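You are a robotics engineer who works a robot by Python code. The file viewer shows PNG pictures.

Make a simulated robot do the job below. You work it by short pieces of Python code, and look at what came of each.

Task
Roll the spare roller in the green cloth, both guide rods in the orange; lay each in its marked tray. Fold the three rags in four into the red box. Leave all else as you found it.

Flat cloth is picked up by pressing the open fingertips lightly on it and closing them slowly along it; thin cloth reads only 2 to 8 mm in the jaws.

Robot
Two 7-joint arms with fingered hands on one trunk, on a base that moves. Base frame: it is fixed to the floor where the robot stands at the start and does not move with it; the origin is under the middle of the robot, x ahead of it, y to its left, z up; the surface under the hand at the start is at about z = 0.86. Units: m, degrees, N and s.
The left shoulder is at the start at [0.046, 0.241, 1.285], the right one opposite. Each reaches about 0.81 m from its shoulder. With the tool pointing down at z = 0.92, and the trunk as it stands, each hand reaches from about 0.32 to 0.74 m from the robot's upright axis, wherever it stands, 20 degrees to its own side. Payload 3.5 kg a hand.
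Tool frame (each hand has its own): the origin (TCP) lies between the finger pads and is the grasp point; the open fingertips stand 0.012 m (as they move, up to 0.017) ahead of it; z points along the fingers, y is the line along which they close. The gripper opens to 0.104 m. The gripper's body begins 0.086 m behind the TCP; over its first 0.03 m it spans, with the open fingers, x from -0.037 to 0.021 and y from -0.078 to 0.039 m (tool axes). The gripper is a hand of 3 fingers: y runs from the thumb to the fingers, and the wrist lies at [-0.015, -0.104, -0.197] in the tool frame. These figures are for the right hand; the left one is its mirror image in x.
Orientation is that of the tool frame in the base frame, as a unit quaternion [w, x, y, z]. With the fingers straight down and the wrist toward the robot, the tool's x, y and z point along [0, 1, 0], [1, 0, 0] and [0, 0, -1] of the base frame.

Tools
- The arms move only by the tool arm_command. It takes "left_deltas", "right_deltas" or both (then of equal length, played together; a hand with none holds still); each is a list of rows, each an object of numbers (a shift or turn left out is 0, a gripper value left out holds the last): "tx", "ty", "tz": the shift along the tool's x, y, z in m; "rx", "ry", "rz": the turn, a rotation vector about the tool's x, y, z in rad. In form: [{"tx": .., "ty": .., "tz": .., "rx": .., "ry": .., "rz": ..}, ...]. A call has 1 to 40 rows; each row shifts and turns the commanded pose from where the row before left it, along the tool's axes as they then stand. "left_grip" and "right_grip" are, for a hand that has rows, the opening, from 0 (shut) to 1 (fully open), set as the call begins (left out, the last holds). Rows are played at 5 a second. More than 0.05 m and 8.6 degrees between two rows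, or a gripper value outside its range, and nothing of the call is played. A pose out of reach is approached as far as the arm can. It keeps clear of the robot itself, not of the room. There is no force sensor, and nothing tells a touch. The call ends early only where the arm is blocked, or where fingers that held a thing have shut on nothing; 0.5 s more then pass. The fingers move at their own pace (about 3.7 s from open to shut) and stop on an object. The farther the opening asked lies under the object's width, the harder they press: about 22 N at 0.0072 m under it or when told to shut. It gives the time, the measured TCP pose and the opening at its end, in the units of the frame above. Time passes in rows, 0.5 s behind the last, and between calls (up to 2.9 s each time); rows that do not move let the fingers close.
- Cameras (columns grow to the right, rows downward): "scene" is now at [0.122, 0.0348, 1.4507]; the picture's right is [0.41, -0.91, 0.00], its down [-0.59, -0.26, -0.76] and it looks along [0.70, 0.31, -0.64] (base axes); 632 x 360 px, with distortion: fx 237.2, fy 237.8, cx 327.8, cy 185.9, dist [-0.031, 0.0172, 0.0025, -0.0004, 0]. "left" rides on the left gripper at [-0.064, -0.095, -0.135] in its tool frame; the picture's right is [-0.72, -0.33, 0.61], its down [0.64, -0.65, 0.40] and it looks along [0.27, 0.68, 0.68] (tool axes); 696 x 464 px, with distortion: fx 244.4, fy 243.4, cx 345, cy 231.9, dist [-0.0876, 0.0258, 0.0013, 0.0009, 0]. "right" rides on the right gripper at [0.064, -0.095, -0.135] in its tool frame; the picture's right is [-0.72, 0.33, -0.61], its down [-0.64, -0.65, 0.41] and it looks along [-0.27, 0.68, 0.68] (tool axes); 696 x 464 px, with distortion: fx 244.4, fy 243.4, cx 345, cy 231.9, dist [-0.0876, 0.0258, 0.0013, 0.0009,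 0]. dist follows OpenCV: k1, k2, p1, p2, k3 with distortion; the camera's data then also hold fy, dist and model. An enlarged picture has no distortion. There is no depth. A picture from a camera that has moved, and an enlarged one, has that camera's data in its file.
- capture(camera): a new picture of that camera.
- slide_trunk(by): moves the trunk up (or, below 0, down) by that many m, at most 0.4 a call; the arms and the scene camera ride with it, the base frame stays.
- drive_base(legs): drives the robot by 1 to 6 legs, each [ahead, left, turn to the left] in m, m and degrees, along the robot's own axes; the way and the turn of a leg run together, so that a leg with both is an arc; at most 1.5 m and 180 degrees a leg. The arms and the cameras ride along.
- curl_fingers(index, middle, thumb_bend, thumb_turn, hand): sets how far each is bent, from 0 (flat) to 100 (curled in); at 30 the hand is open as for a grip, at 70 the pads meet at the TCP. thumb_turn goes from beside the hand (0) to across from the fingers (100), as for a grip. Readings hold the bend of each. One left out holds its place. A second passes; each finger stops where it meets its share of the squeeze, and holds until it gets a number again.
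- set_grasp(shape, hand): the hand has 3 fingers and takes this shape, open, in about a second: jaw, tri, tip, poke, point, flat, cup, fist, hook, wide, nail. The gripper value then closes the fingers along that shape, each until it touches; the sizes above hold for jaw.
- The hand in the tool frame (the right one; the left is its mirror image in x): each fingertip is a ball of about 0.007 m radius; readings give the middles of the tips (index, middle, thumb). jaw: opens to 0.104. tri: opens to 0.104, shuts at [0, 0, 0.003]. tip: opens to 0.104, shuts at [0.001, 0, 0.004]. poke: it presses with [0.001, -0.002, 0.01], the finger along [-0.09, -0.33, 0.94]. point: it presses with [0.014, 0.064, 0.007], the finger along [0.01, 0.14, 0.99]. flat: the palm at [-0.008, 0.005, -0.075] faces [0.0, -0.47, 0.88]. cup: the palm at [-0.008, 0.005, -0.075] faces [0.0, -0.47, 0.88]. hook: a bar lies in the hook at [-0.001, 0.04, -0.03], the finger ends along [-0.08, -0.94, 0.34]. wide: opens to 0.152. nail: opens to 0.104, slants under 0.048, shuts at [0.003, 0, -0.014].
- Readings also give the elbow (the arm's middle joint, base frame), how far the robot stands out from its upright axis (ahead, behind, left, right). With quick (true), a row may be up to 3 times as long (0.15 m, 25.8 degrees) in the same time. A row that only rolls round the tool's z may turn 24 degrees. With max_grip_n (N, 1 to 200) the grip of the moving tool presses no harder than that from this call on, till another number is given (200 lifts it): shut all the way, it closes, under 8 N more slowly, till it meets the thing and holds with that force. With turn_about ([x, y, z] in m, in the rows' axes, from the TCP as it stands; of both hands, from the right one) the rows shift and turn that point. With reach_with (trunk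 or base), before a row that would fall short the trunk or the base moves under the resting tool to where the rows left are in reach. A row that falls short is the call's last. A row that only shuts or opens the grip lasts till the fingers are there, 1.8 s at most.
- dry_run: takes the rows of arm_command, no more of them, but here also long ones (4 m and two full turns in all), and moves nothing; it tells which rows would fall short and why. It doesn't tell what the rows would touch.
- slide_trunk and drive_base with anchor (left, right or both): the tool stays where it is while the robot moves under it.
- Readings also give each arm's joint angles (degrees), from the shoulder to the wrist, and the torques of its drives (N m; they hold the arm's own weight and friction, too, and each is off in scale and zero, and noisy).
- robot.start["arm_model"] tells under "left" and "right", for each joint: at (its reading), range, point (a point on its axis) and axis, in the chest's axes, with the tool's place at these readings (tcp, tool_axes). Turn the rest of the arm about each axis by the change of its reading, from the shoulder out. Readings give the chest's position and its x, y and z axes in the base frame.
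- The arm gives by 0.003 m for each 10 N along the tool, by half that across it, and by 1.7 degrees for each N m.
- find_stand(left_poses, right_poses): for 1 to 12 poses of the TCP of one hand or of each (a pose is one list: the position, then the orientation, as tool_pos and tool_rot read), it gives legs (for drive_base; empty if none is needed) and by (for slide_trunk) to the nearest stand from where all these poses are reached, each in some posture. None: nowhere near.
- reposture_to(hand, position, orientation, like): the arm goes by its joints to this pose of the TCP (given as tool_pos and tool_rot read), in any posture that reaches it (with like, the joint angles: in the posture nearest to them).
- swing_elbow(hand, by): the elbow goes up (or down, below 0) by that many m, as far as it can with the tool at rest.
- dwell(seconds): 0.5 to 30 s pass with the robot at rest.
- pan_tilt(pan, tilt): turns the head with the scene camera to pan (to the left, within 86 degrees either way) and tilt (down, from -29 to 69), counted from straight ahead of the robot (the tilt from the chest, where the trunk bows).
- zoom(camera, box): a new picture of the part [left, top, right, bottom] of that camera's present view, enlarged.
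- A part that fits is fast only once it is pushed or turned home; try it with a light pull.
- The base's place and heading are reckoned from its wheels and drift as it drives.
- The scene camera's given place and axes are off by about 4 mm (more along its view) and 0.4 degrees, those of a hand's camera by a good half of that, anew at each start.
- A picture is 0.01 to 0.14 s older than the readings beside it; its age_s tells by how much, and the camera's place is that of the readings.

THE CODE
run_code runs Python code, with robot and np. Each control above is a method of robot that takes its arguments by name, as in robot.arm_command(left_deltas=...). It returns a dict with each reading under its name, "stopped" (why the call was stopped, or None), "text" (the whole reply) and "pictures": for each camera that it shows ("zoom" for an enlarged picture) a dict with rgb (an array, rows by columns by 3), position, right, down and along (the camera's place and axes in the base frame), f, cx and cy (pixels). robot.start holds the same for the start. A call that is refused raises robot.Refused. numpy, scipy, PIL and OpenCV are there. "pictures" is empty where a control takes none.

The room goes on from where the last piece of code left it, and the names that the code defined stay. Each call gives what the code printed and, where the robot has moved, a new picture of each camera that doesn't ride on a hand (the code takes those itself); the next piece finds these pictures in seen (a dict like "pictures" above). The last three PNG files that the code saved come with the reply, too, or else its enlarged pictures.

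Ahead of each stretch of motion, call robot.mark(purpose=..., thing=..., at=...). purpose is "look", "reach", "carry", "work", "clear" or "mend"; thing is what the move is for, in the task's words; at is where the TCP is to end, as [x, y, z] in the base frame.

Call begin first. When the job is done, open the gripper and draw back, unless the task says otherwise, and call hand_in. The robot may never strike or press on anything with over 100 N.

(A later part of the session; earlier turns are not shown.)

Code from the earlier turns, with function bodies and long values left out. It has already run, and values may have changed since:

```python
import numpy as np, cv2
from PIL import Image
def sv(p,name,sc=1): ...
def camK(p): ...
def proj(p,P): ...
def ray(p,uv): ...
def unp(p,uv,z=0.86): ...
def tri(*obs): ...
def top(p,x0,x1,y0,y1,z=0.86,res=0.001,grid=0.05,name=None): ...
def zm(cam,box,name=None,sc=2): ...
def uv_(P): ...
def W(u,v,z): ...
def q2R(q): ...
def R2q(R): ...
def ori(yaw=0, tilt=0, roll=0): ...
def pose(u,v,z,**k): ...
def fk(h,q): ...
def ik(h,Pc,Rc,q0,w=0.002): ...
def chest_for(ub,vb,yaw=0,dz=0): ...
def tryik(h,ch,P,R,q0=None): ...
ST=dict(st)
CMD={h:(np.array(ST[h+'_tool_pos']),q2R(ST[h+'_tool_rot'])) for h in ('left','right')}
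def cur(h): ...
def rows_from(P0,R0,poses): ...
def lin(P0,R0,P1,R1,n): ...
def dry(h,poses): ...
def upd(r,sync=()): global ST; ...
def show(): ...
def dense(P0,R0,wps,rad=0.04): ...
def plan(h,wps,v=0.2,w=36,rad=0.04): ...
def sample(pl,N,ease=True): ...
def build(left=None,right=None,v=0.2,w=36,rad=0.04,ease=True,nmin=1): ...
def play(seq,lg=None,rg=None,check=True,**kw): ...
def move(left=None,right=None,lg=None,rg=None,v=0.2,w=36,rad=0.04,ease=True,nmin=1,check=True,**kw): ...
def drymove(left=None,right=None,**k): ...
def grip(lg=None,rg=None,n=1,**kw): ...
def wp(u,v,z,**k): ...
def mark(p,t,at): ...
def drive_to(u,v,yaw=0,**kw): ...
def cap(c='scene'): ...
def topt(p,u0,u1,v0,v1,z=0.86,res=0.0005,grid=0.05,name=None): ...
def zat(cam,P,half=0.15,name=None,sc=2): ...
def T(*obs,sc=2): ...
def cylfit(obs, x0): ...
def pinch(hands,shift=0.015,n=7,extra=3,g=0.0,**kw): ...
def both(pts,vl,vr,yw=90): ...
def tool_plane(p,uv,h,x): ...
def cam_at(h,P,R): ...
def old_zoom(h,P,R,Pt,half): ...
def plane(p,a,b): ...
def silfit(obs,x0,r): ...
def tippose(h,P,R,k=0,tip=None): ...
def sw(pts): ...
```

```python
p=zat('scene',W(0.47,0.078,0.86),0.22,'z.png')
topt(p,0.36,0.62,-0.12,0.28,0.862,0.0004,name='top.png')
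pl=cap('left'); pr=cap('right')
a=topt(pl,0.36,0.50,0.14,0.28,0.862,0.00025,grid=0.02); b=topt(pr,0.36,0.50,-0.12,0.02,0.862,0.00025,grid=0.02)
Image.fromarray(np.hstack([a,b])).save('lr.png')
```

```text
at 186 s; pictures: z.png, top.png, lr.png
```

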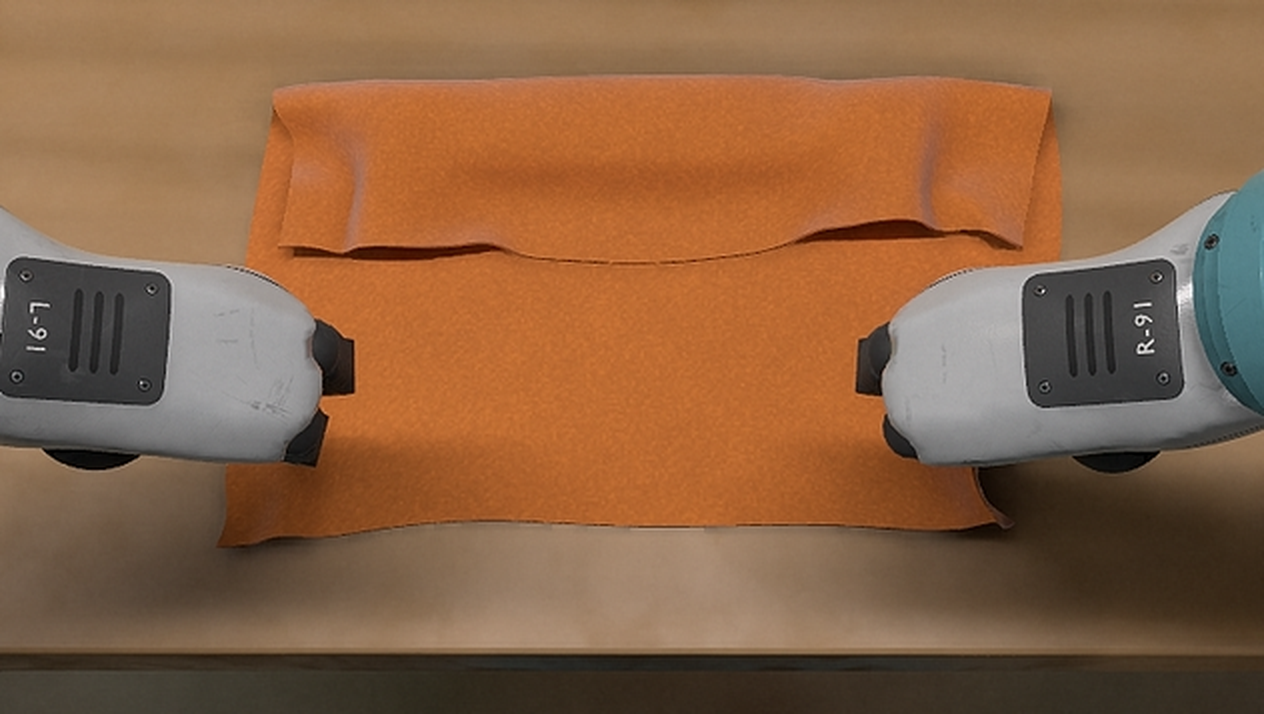

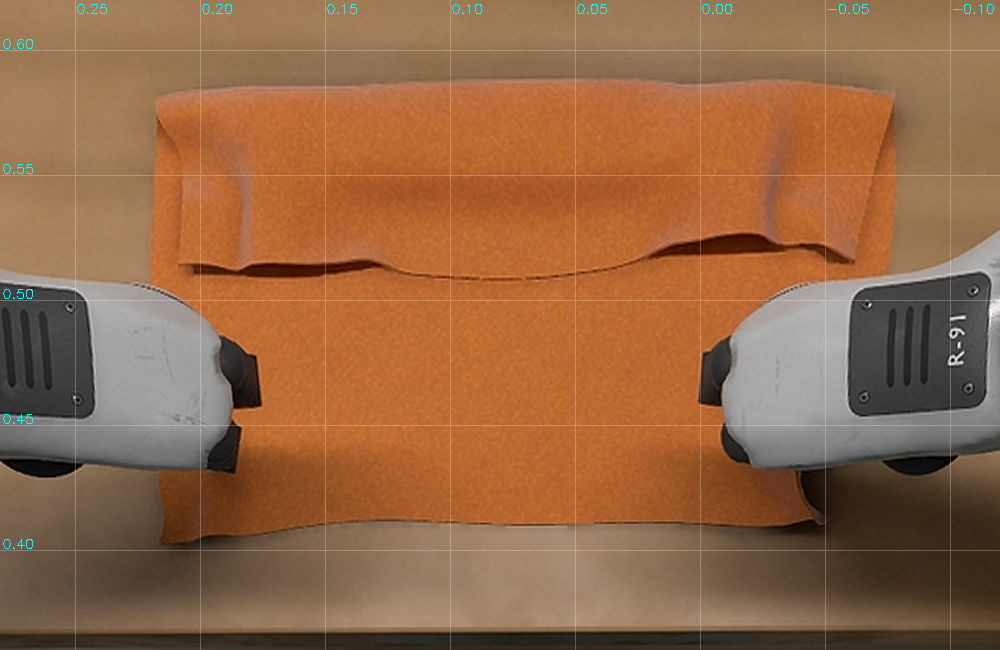

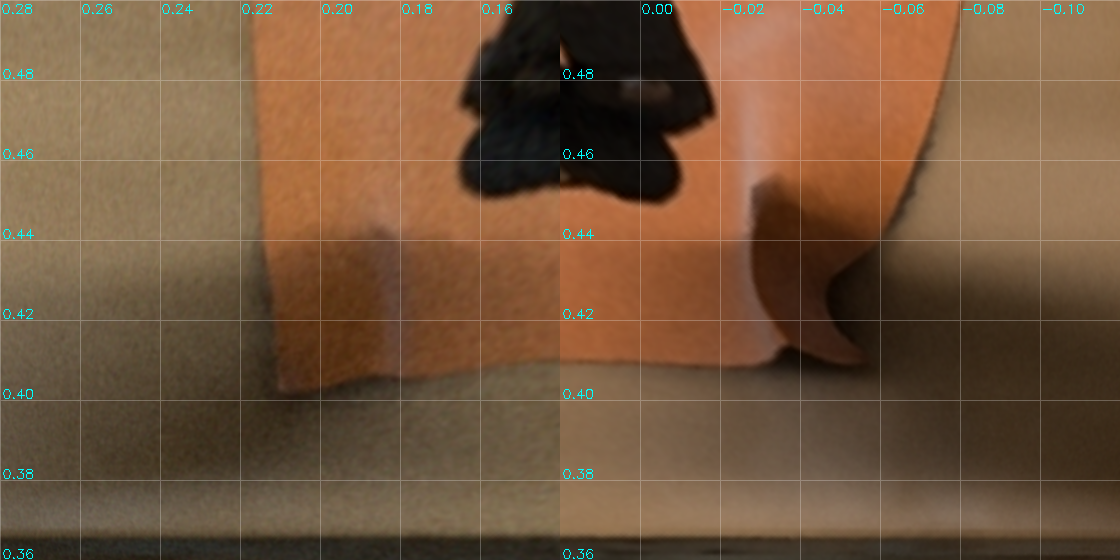

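```python
mark('mend','orange cloth',W(0.418,0.183,0.870))
upd(robot.set_grasp(shape='jaw',hand='left')); upd(robot.set_grasp(shape='jaw',hand='right'))
move(left=[wp(0.418,0.183,0.884,yaw=-90)],right=[wp(0.422,-0.023,0.884,yaw=90)],lg=0.035/0.104,rg=0.035/0.104,nmin=11)
show()
move(left=[wp(0.418,0.183,0.870,yaw=-90)],right=[wp(0.422,-0.023,0.870,yaw=90)],v=0.05)
show()
zat('left',CMD['left'][0],0.08,'l.png'); zat('right',CMD['right'][0],0.08,'r.png')
```

```text
left uvz [0.4185 0.1828 0.8833] cmd-meas [-0.0005  0.0002  0.0007] dang 0.5 open 0.0354 jaw q [22, 50, -50, 124, 66, -62, -39] elb [0.26 0.51 1.09]
right uvz [ 0.4223 -0.0226  0.8836] cmd-meas [-0.0003 -0.0004  0.0004] dang 0.2 open 0.037 jaw q [52, 47, -86, 122, 62, -47, -18] elb [ 0.36 -0.39  1.14]
base [0.1359 0.0479] -8.6 chest z 1.2864 t 190.7
left uvz [0.4185 0.1824 0.8723] cmd-meas [-0.0005  0.0006 -0.0023] dang 0.4 open 0.0357 jaw q [21, 49, -50, 122, 66, -61, -41] elb [0.26 0.51 1.09]
right uvz [ 0.4225 -0.0224  0.8718] cmd-meas [-0.0005 -0.0006 -0.0018] dang 0.3 open 0.0371 jaw q [51, 46, -87, 120, 62, -45, -19] elb [ 0.35 -0.39  1.13]
base [0.1359 0.048 ] -8.6 chest z 1.2866 t 191.5
at 192 s; pictures: scene, l.png, r.png
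```

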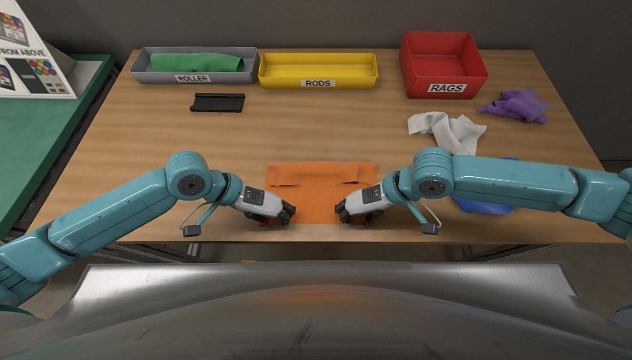

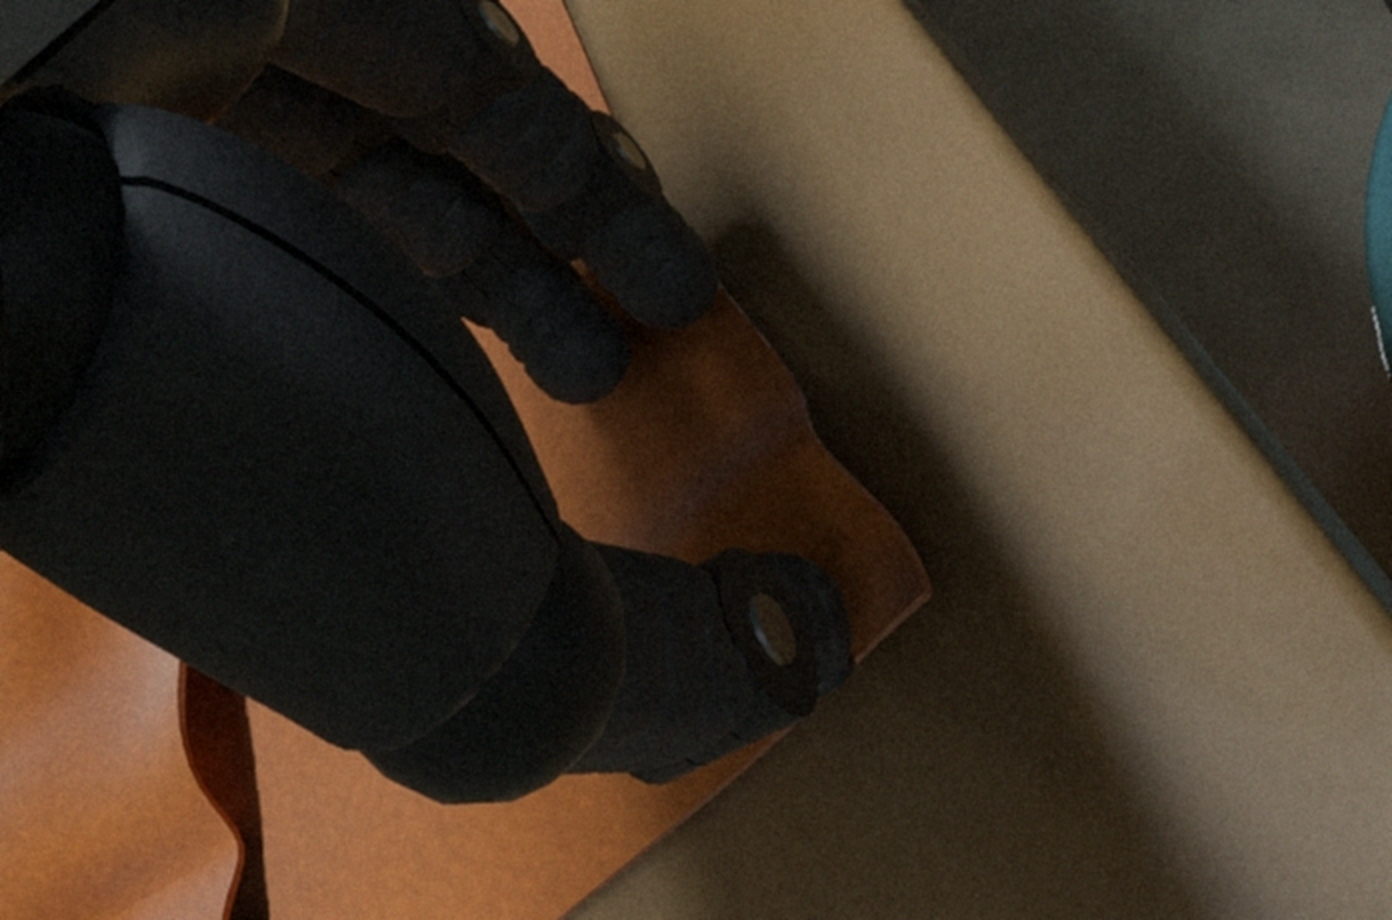

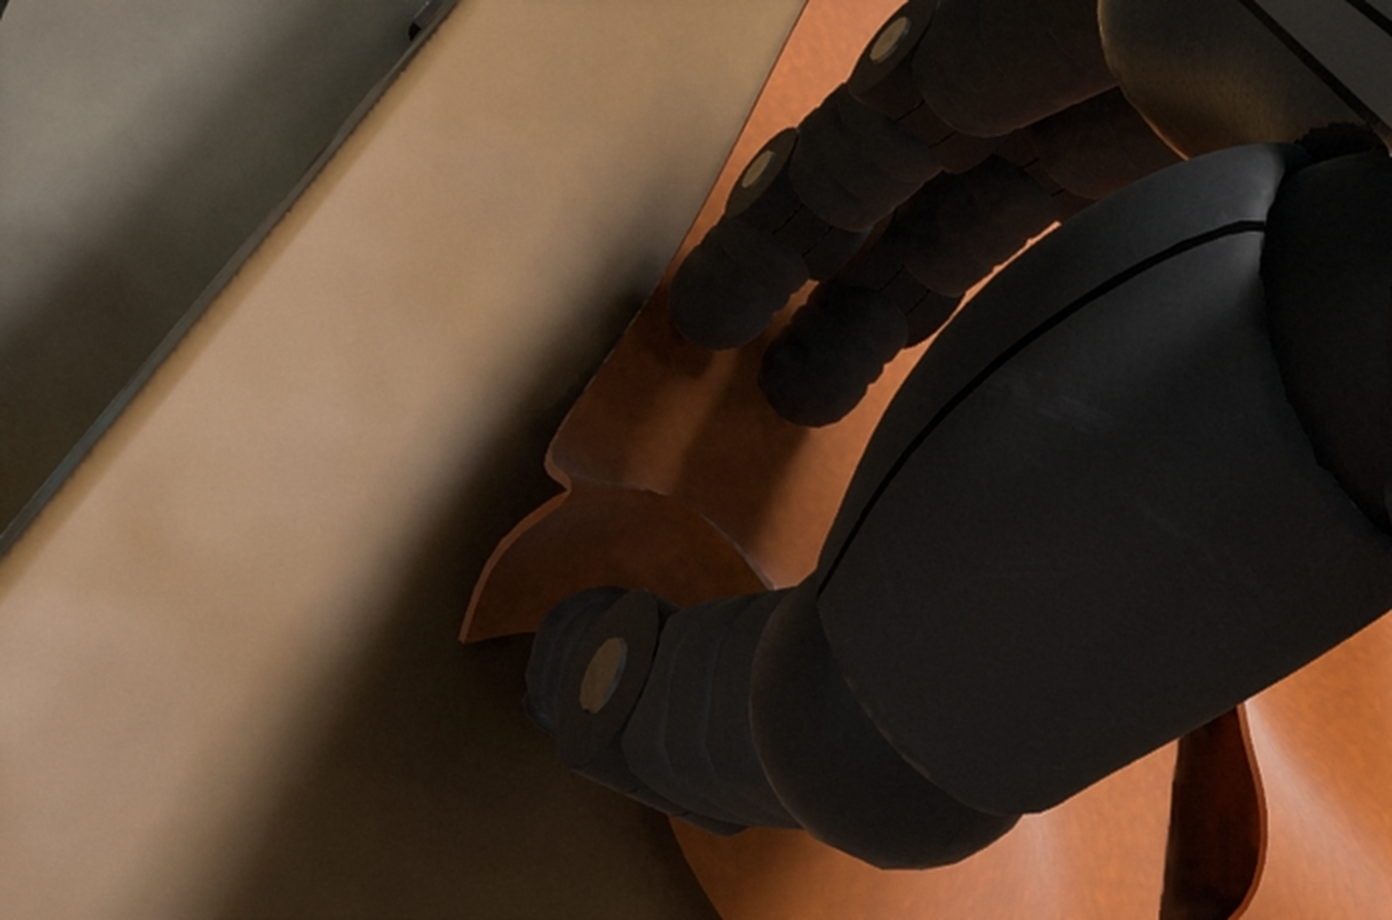

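```python
pinch(['left','right'],0.012)
show()
mark('work','orange cloth',W(0.65,0.18,0.875))
move(left=[wp(0.424,0.176,0.89,yaw=-90),wp(0.438,0.180,0.912,yaw=-90)],right=[wp(0.427,-0.016,0.89,yaw=90),wp(0.440,-0.022,0.912,yaw=90)],v=0.08)
show()
zat('right',CMD['left'][0],0.12,'r.png'); zat('left',CMD['right'][0],0.12,'l.png')
```

```text
left uvz [0.4187 0.1706 0.8729] cmd-meas [-0.0007  0.0004 -0.0029] dang 0.6 open 0.0 jaw q [22, 47, -51, 122, 64, -62, -39] elb [0.26 0.5  1.08]
right uvz [ 0.4223 -0.0107  0.8717] cmd-meas [-0.0003 -0.0003 -0.0017] dang 0.2 open 0.0043 jaw q [51, 44, -87, 120, 60, -46, -17] elb [ 0.36 -0.38  1.12]
base [0.1359 0.048 ] -8.6 chest z 1.2864 t 194.1
left uvz [0.4379 0.1798 0.9121] cmd-meas [ 0.0001  0.0002 -0.0001] dang 0.5 open 0.0 jaw q [27, 48, -48, 124, 70, -67, -37] elb [0.28 0.5  1.09]
right uvz [ 0.44   -0.0217  0.9118] cmd-meas [ 0.     -0.0003  0.0002] dang 0.1 open 0.001 jaw q [56, 47, -84, 122, 67, -50, -18] elb [ 0.37 -0.39  1.15]
base [0.1359 0.0479] -8.6 chest z 1.2864 t 195.7
at 197 s; pictures: scene, r.png, l.png
```

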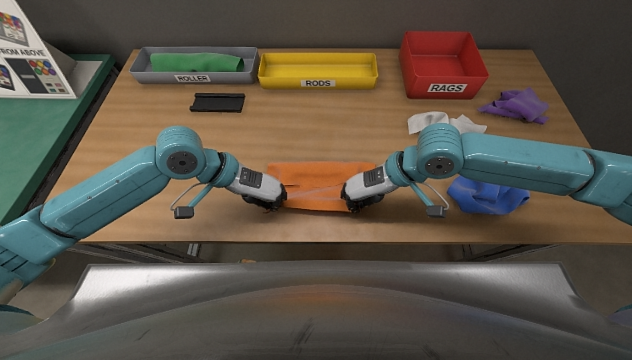

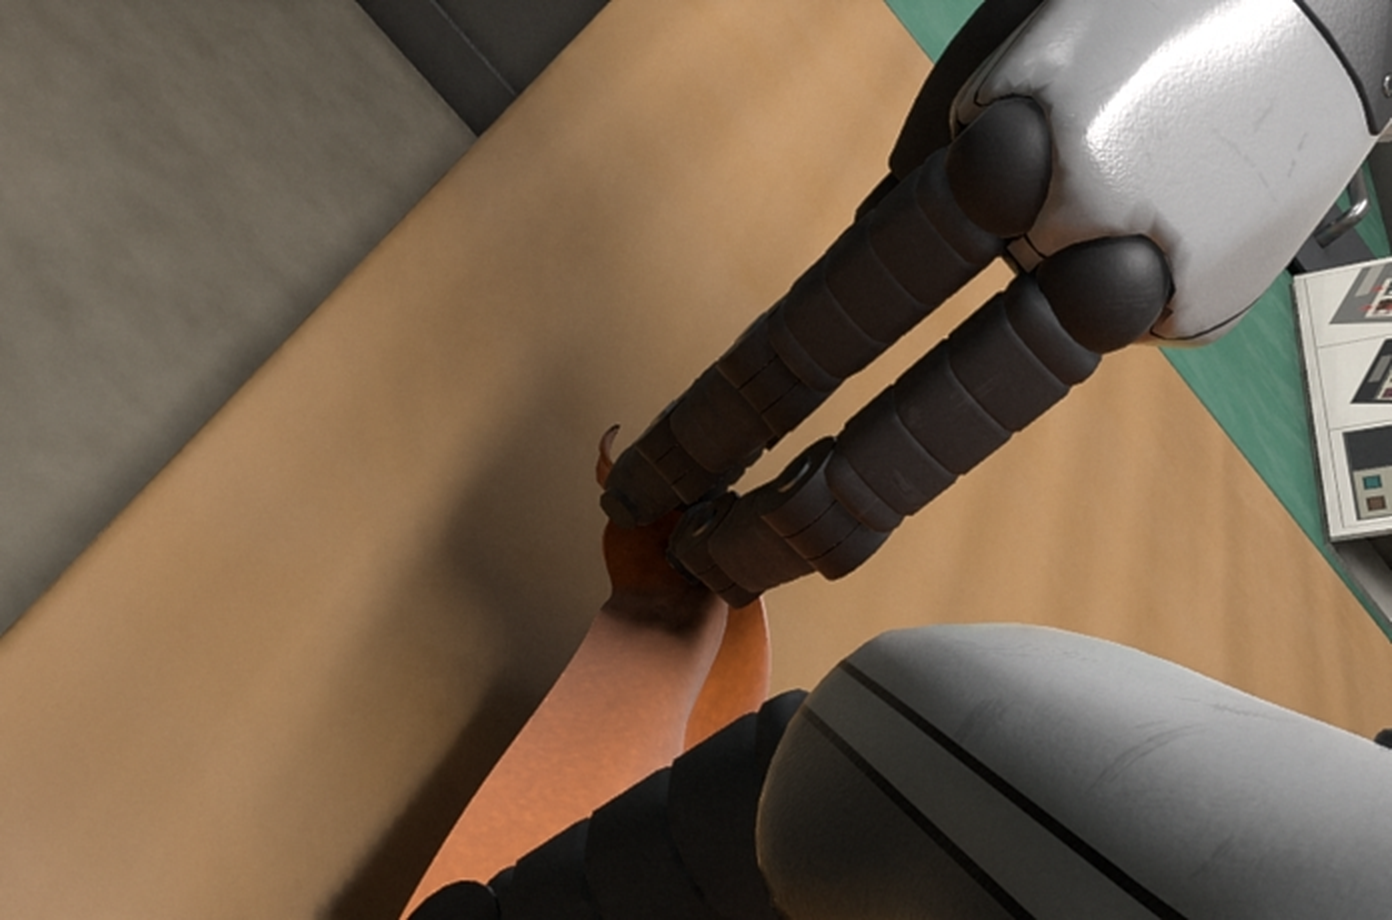

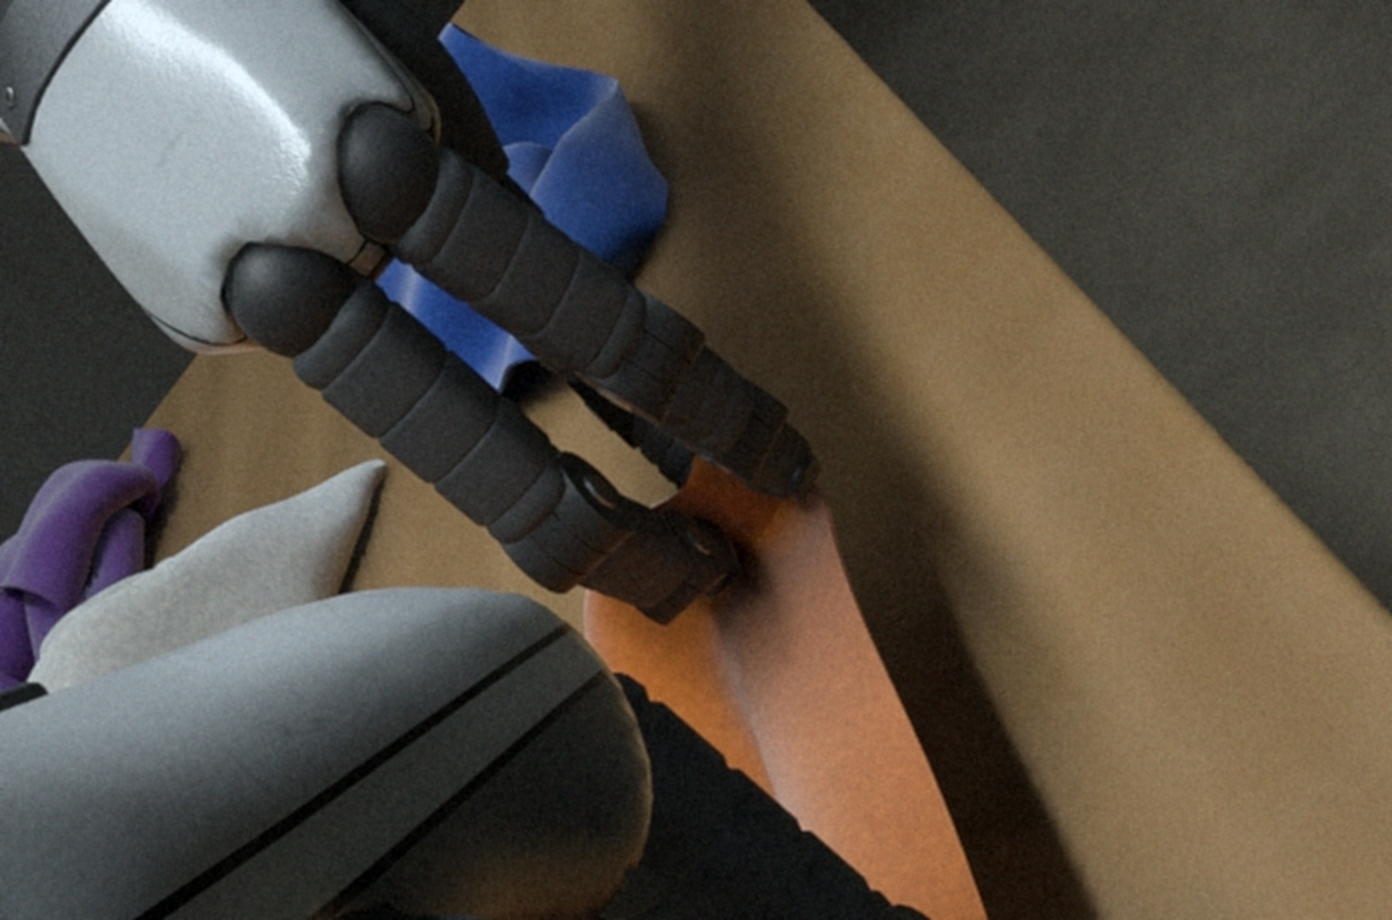

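```python
pts=[(0.462,0.944,0),(0.50,0.966,2),(0.54,0.971,5),(0.582,0.954,9),(0.612,0.922,12),(0.625,0.888,14)]
kw=both(pts,0.182,-0.024)
print(drymove(**kw) if 'drymove' in globals() else '')
move(**kw,v=0.12)
show()
p=zat('scene',W(0.57,0.078,0.86),0.22,'z.png')
zat('right',W(0.58,0.0,0.87),0.12,'r.png'); zat('left',W(0.58,0.16,0.87),0.12,'l.png')
```

```text
every row is in reach
left fingertips at the last pose, as now bent (base frame): [[0.639, 0.08, 0.886], [0.656, 0.08, 0.883], [0.648, 0.092, 0.886]]
right fingertips at the last pose, as now bent (base frame): [[0.603, -0.115, 0.888], [0.625, -0.116, 0.881], [0.612, -0.123, 0.887]]
left uvz [0.6253 0.1824 0.889 ] cmd-meas [-0.0003 -0.0004 -0.001 ] dang 0.4 open 0.0 jaw q [56, 18, -50, 51, 86, -84, -68] elb [0.42 0.37 1.12]
right uvz [ 0.6248 -0.0237  0.888 ] cmd-meas [ 0.0002 -0.0003  0.    ] dang 0.3 open 0.0003 jaw q [65, 17, -74, 51, 104, -71, -64] elb [ 0.45 -0.25  1.15]
base [0.1359 0.0479] -8.6 chest z 1.2871 t 202.8
at 203 s; pictures: scene, z.png, r.png, l.png
```

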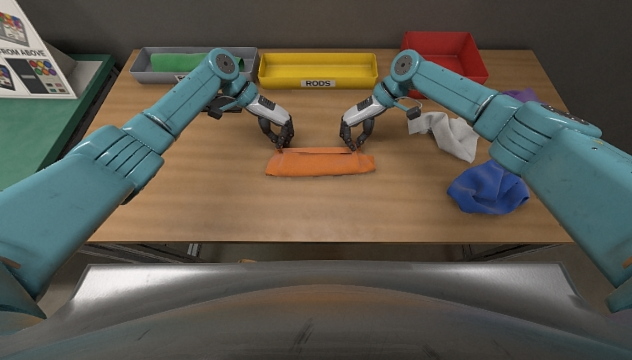

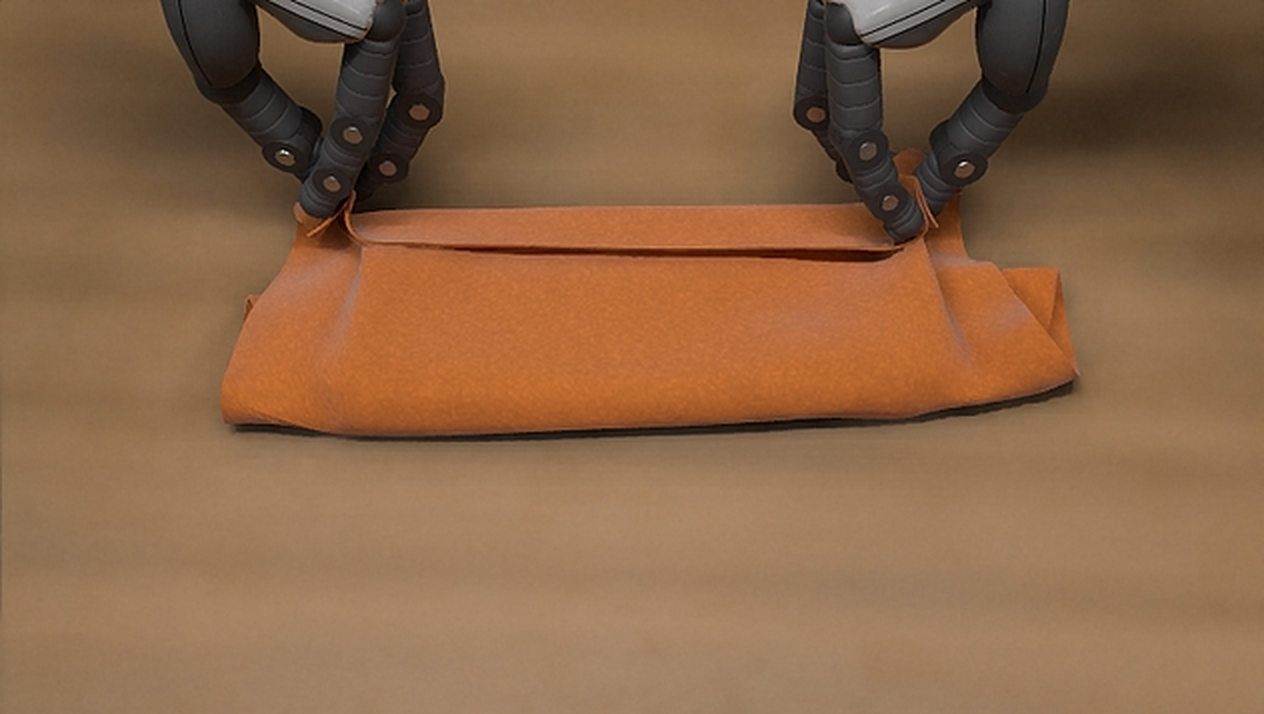

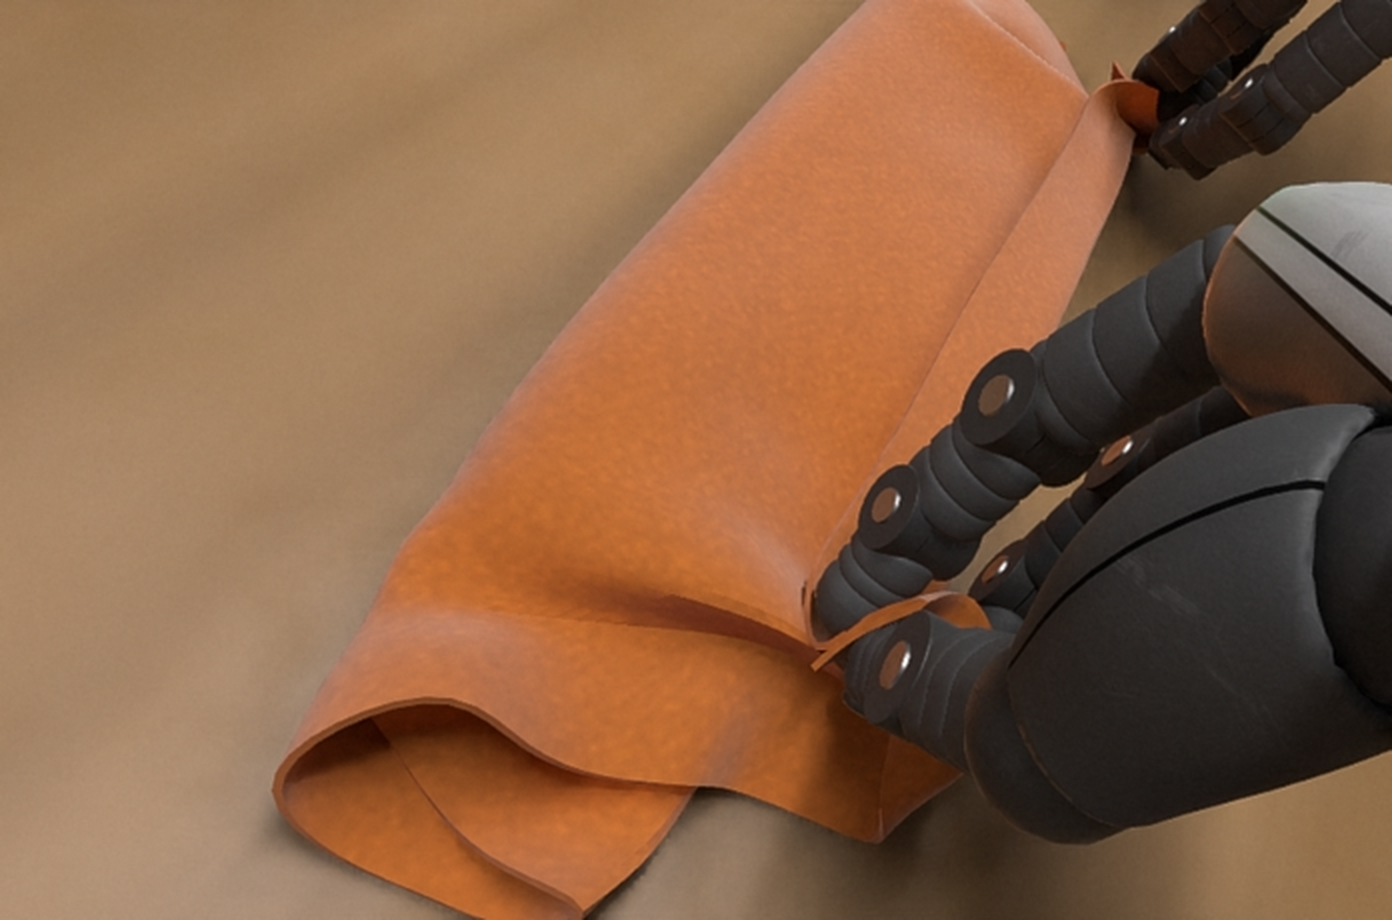

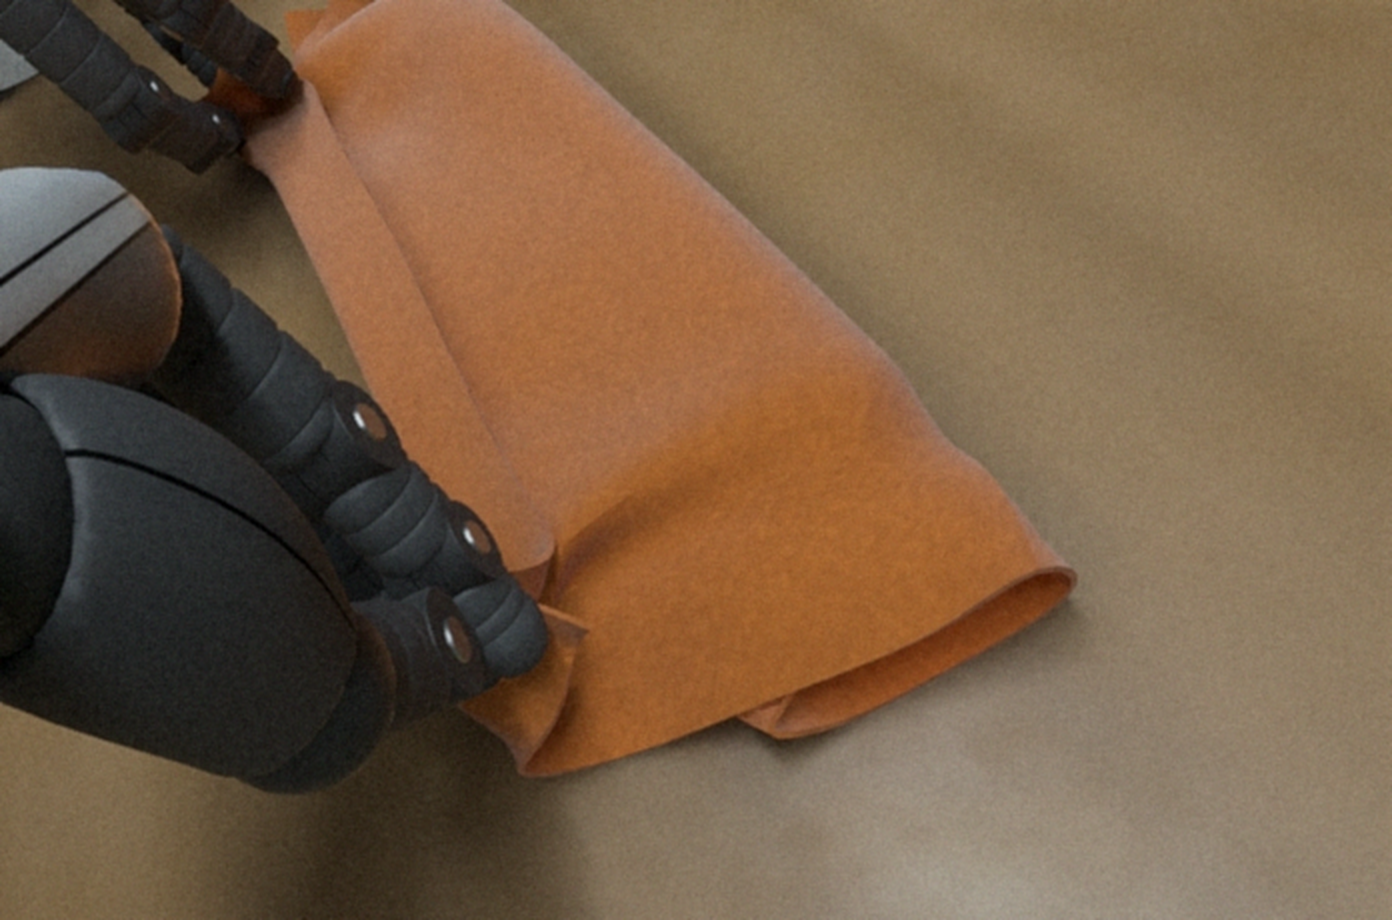

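```python
topt(p,0.48,0.70,-0.12,0.28,0.866,0.0004,name='top.png')
pl=cap('left'); pr=cap('right')
a=topt(pl,0.50,0.68,0.10,0.26,0.866,0.00025,grid=0.02); b=topt(pr,0.50,0.68,-0.11,0.05,0.866,0.00025,grid=0.02)
Image.fromarray(np.hstack([a,b])).save('lr.png')
```

```text
at 203 s; pictures: top.png, lr.png
```

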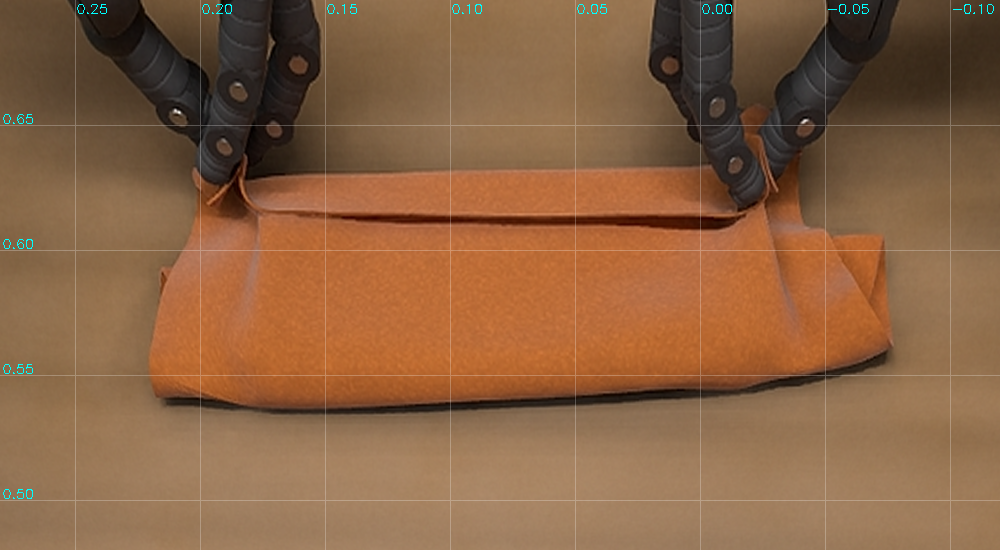

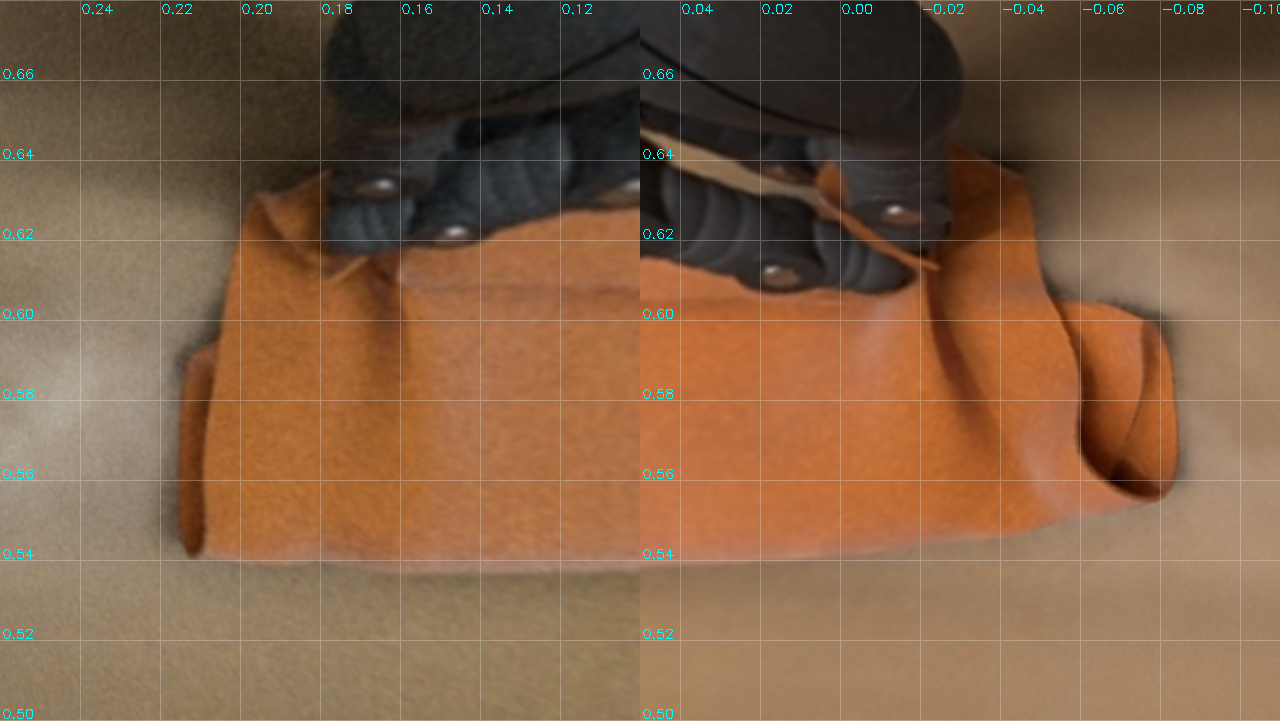

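```python
move(**both([(0.632,0.878,14)],0.182,-0.024),v=0.06)
mark('clear','orange cloth',W(0.645,0.20,0.93))
grip(lg=0.22,rg=0.22,n=1)
move(left=[wp(0.645,0.190,0.892,yaw=-90,roll=-8),wp(0.642,0.205,0.93,yaw=-90,roll=0)],right=[wp(0.645,-0.032,0.892,yaw=90,roll=8),wp(0.642,-0.047,0.93,yaw=90,roll=0)],v=0.1)
show()
p=zat('scene',W(0.58,0.078,0.86),0.22,'z.png')
topt(p,0.48,0.70,-0.12,0.28,0.866,0.0004,name='top.png')
pl=cap('left'); pr=cap('right')
a=topt(pl,0.50,0.68,0.10,0.26,0.866,0.00025,grid=0.02); b=topt(pr,0.50,0.68,-0.11,0.05,0.866,0.00025,grid=0.02)
Image.fromarray(np.hstack([a,b])).save('lr.png')
```

```text
left uvz [0.6421 0.2057 0.931 ] cmd-meas [-0.0001 -0.0007 -0.001 ] dang 0.5 open 0.0214 jaw q [53, 29, -46, 73, 82, -78, -64] elb [0.4  0.42 1.12]
right uvz [ 0.6418 -0.0475  0.9298] cmd-meas [0.0002 0.0005 0.0002] dang 0.3 open 0.0226 jaw q [68, 30, -76, 73, 99, -61, -58] elb [ 0.43 -0.31  1.17]
base [0.1359 0.0479] -8.6 chest z 1.2862 t 206.3
at 207 s; pictures: scene, z.png, top.png, lr.png
```

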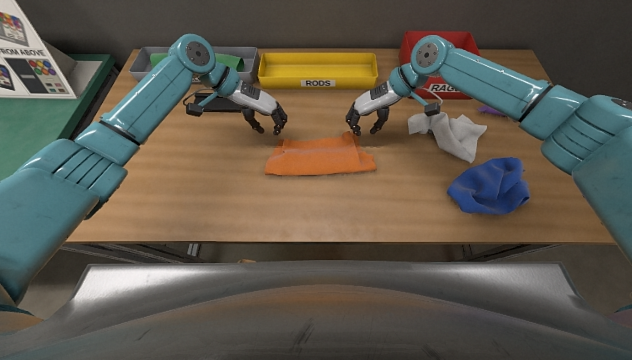

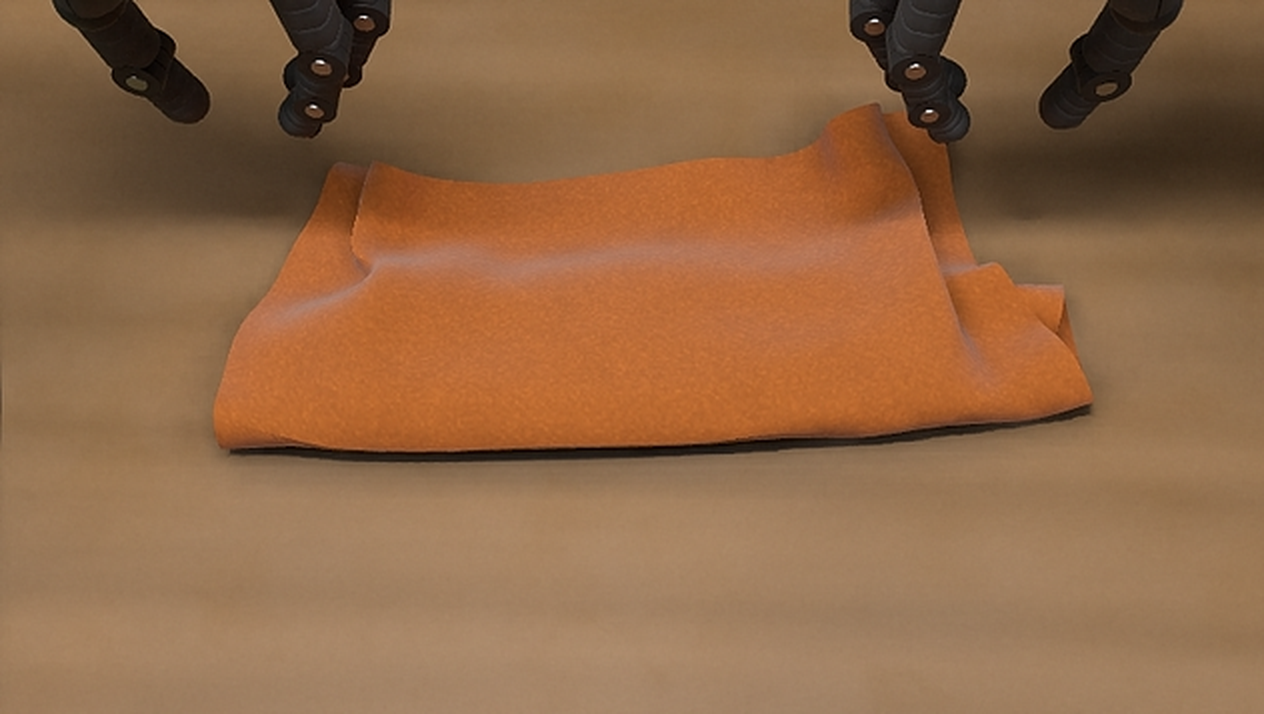

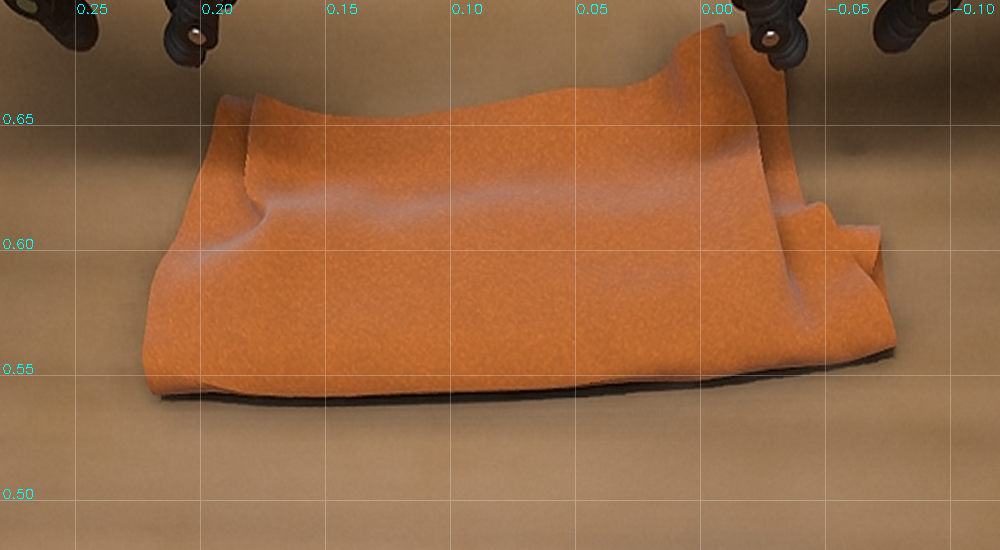

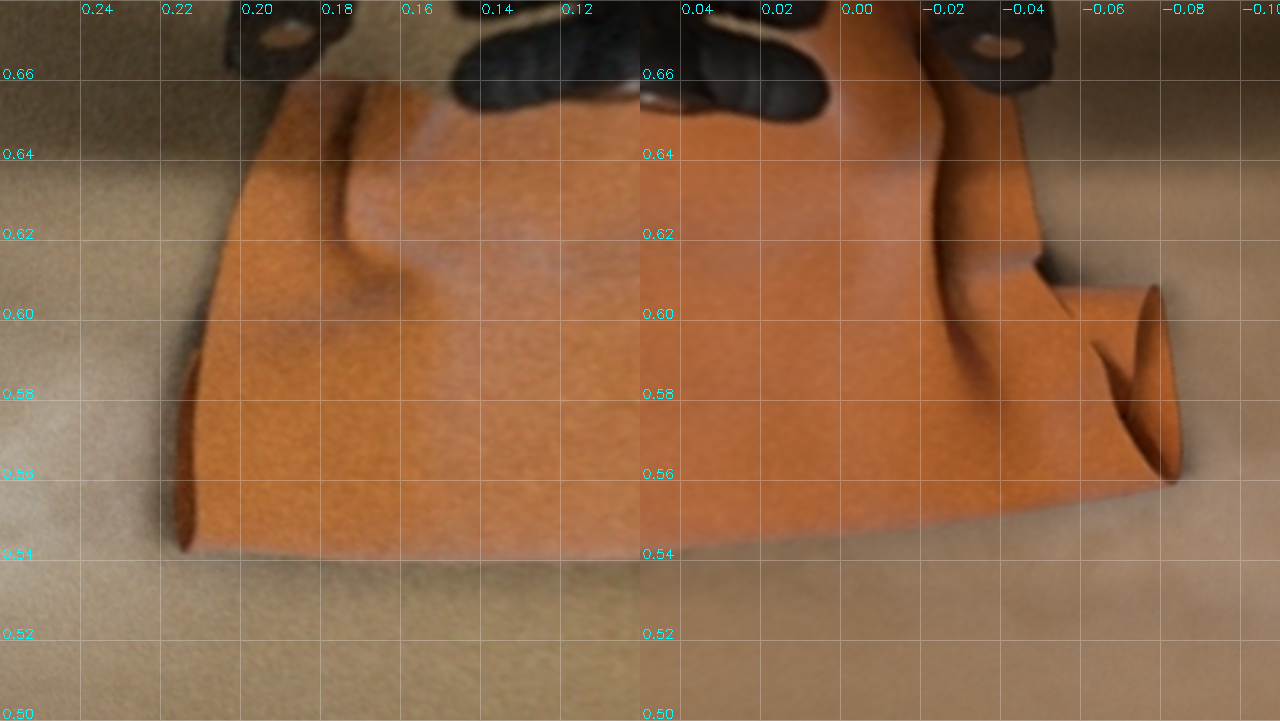

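```python
zat('right',W(0.58,0.02,0.87),0.14,'r.png'); zat('left',W(0.58,0.14,0.87),0.14,'l.png')
p=zat('scene',W(0.93,0.085,0.88),0.24,'z.png')
```

```text
at 207 s; pictures: r.png, l.png, z.png
```

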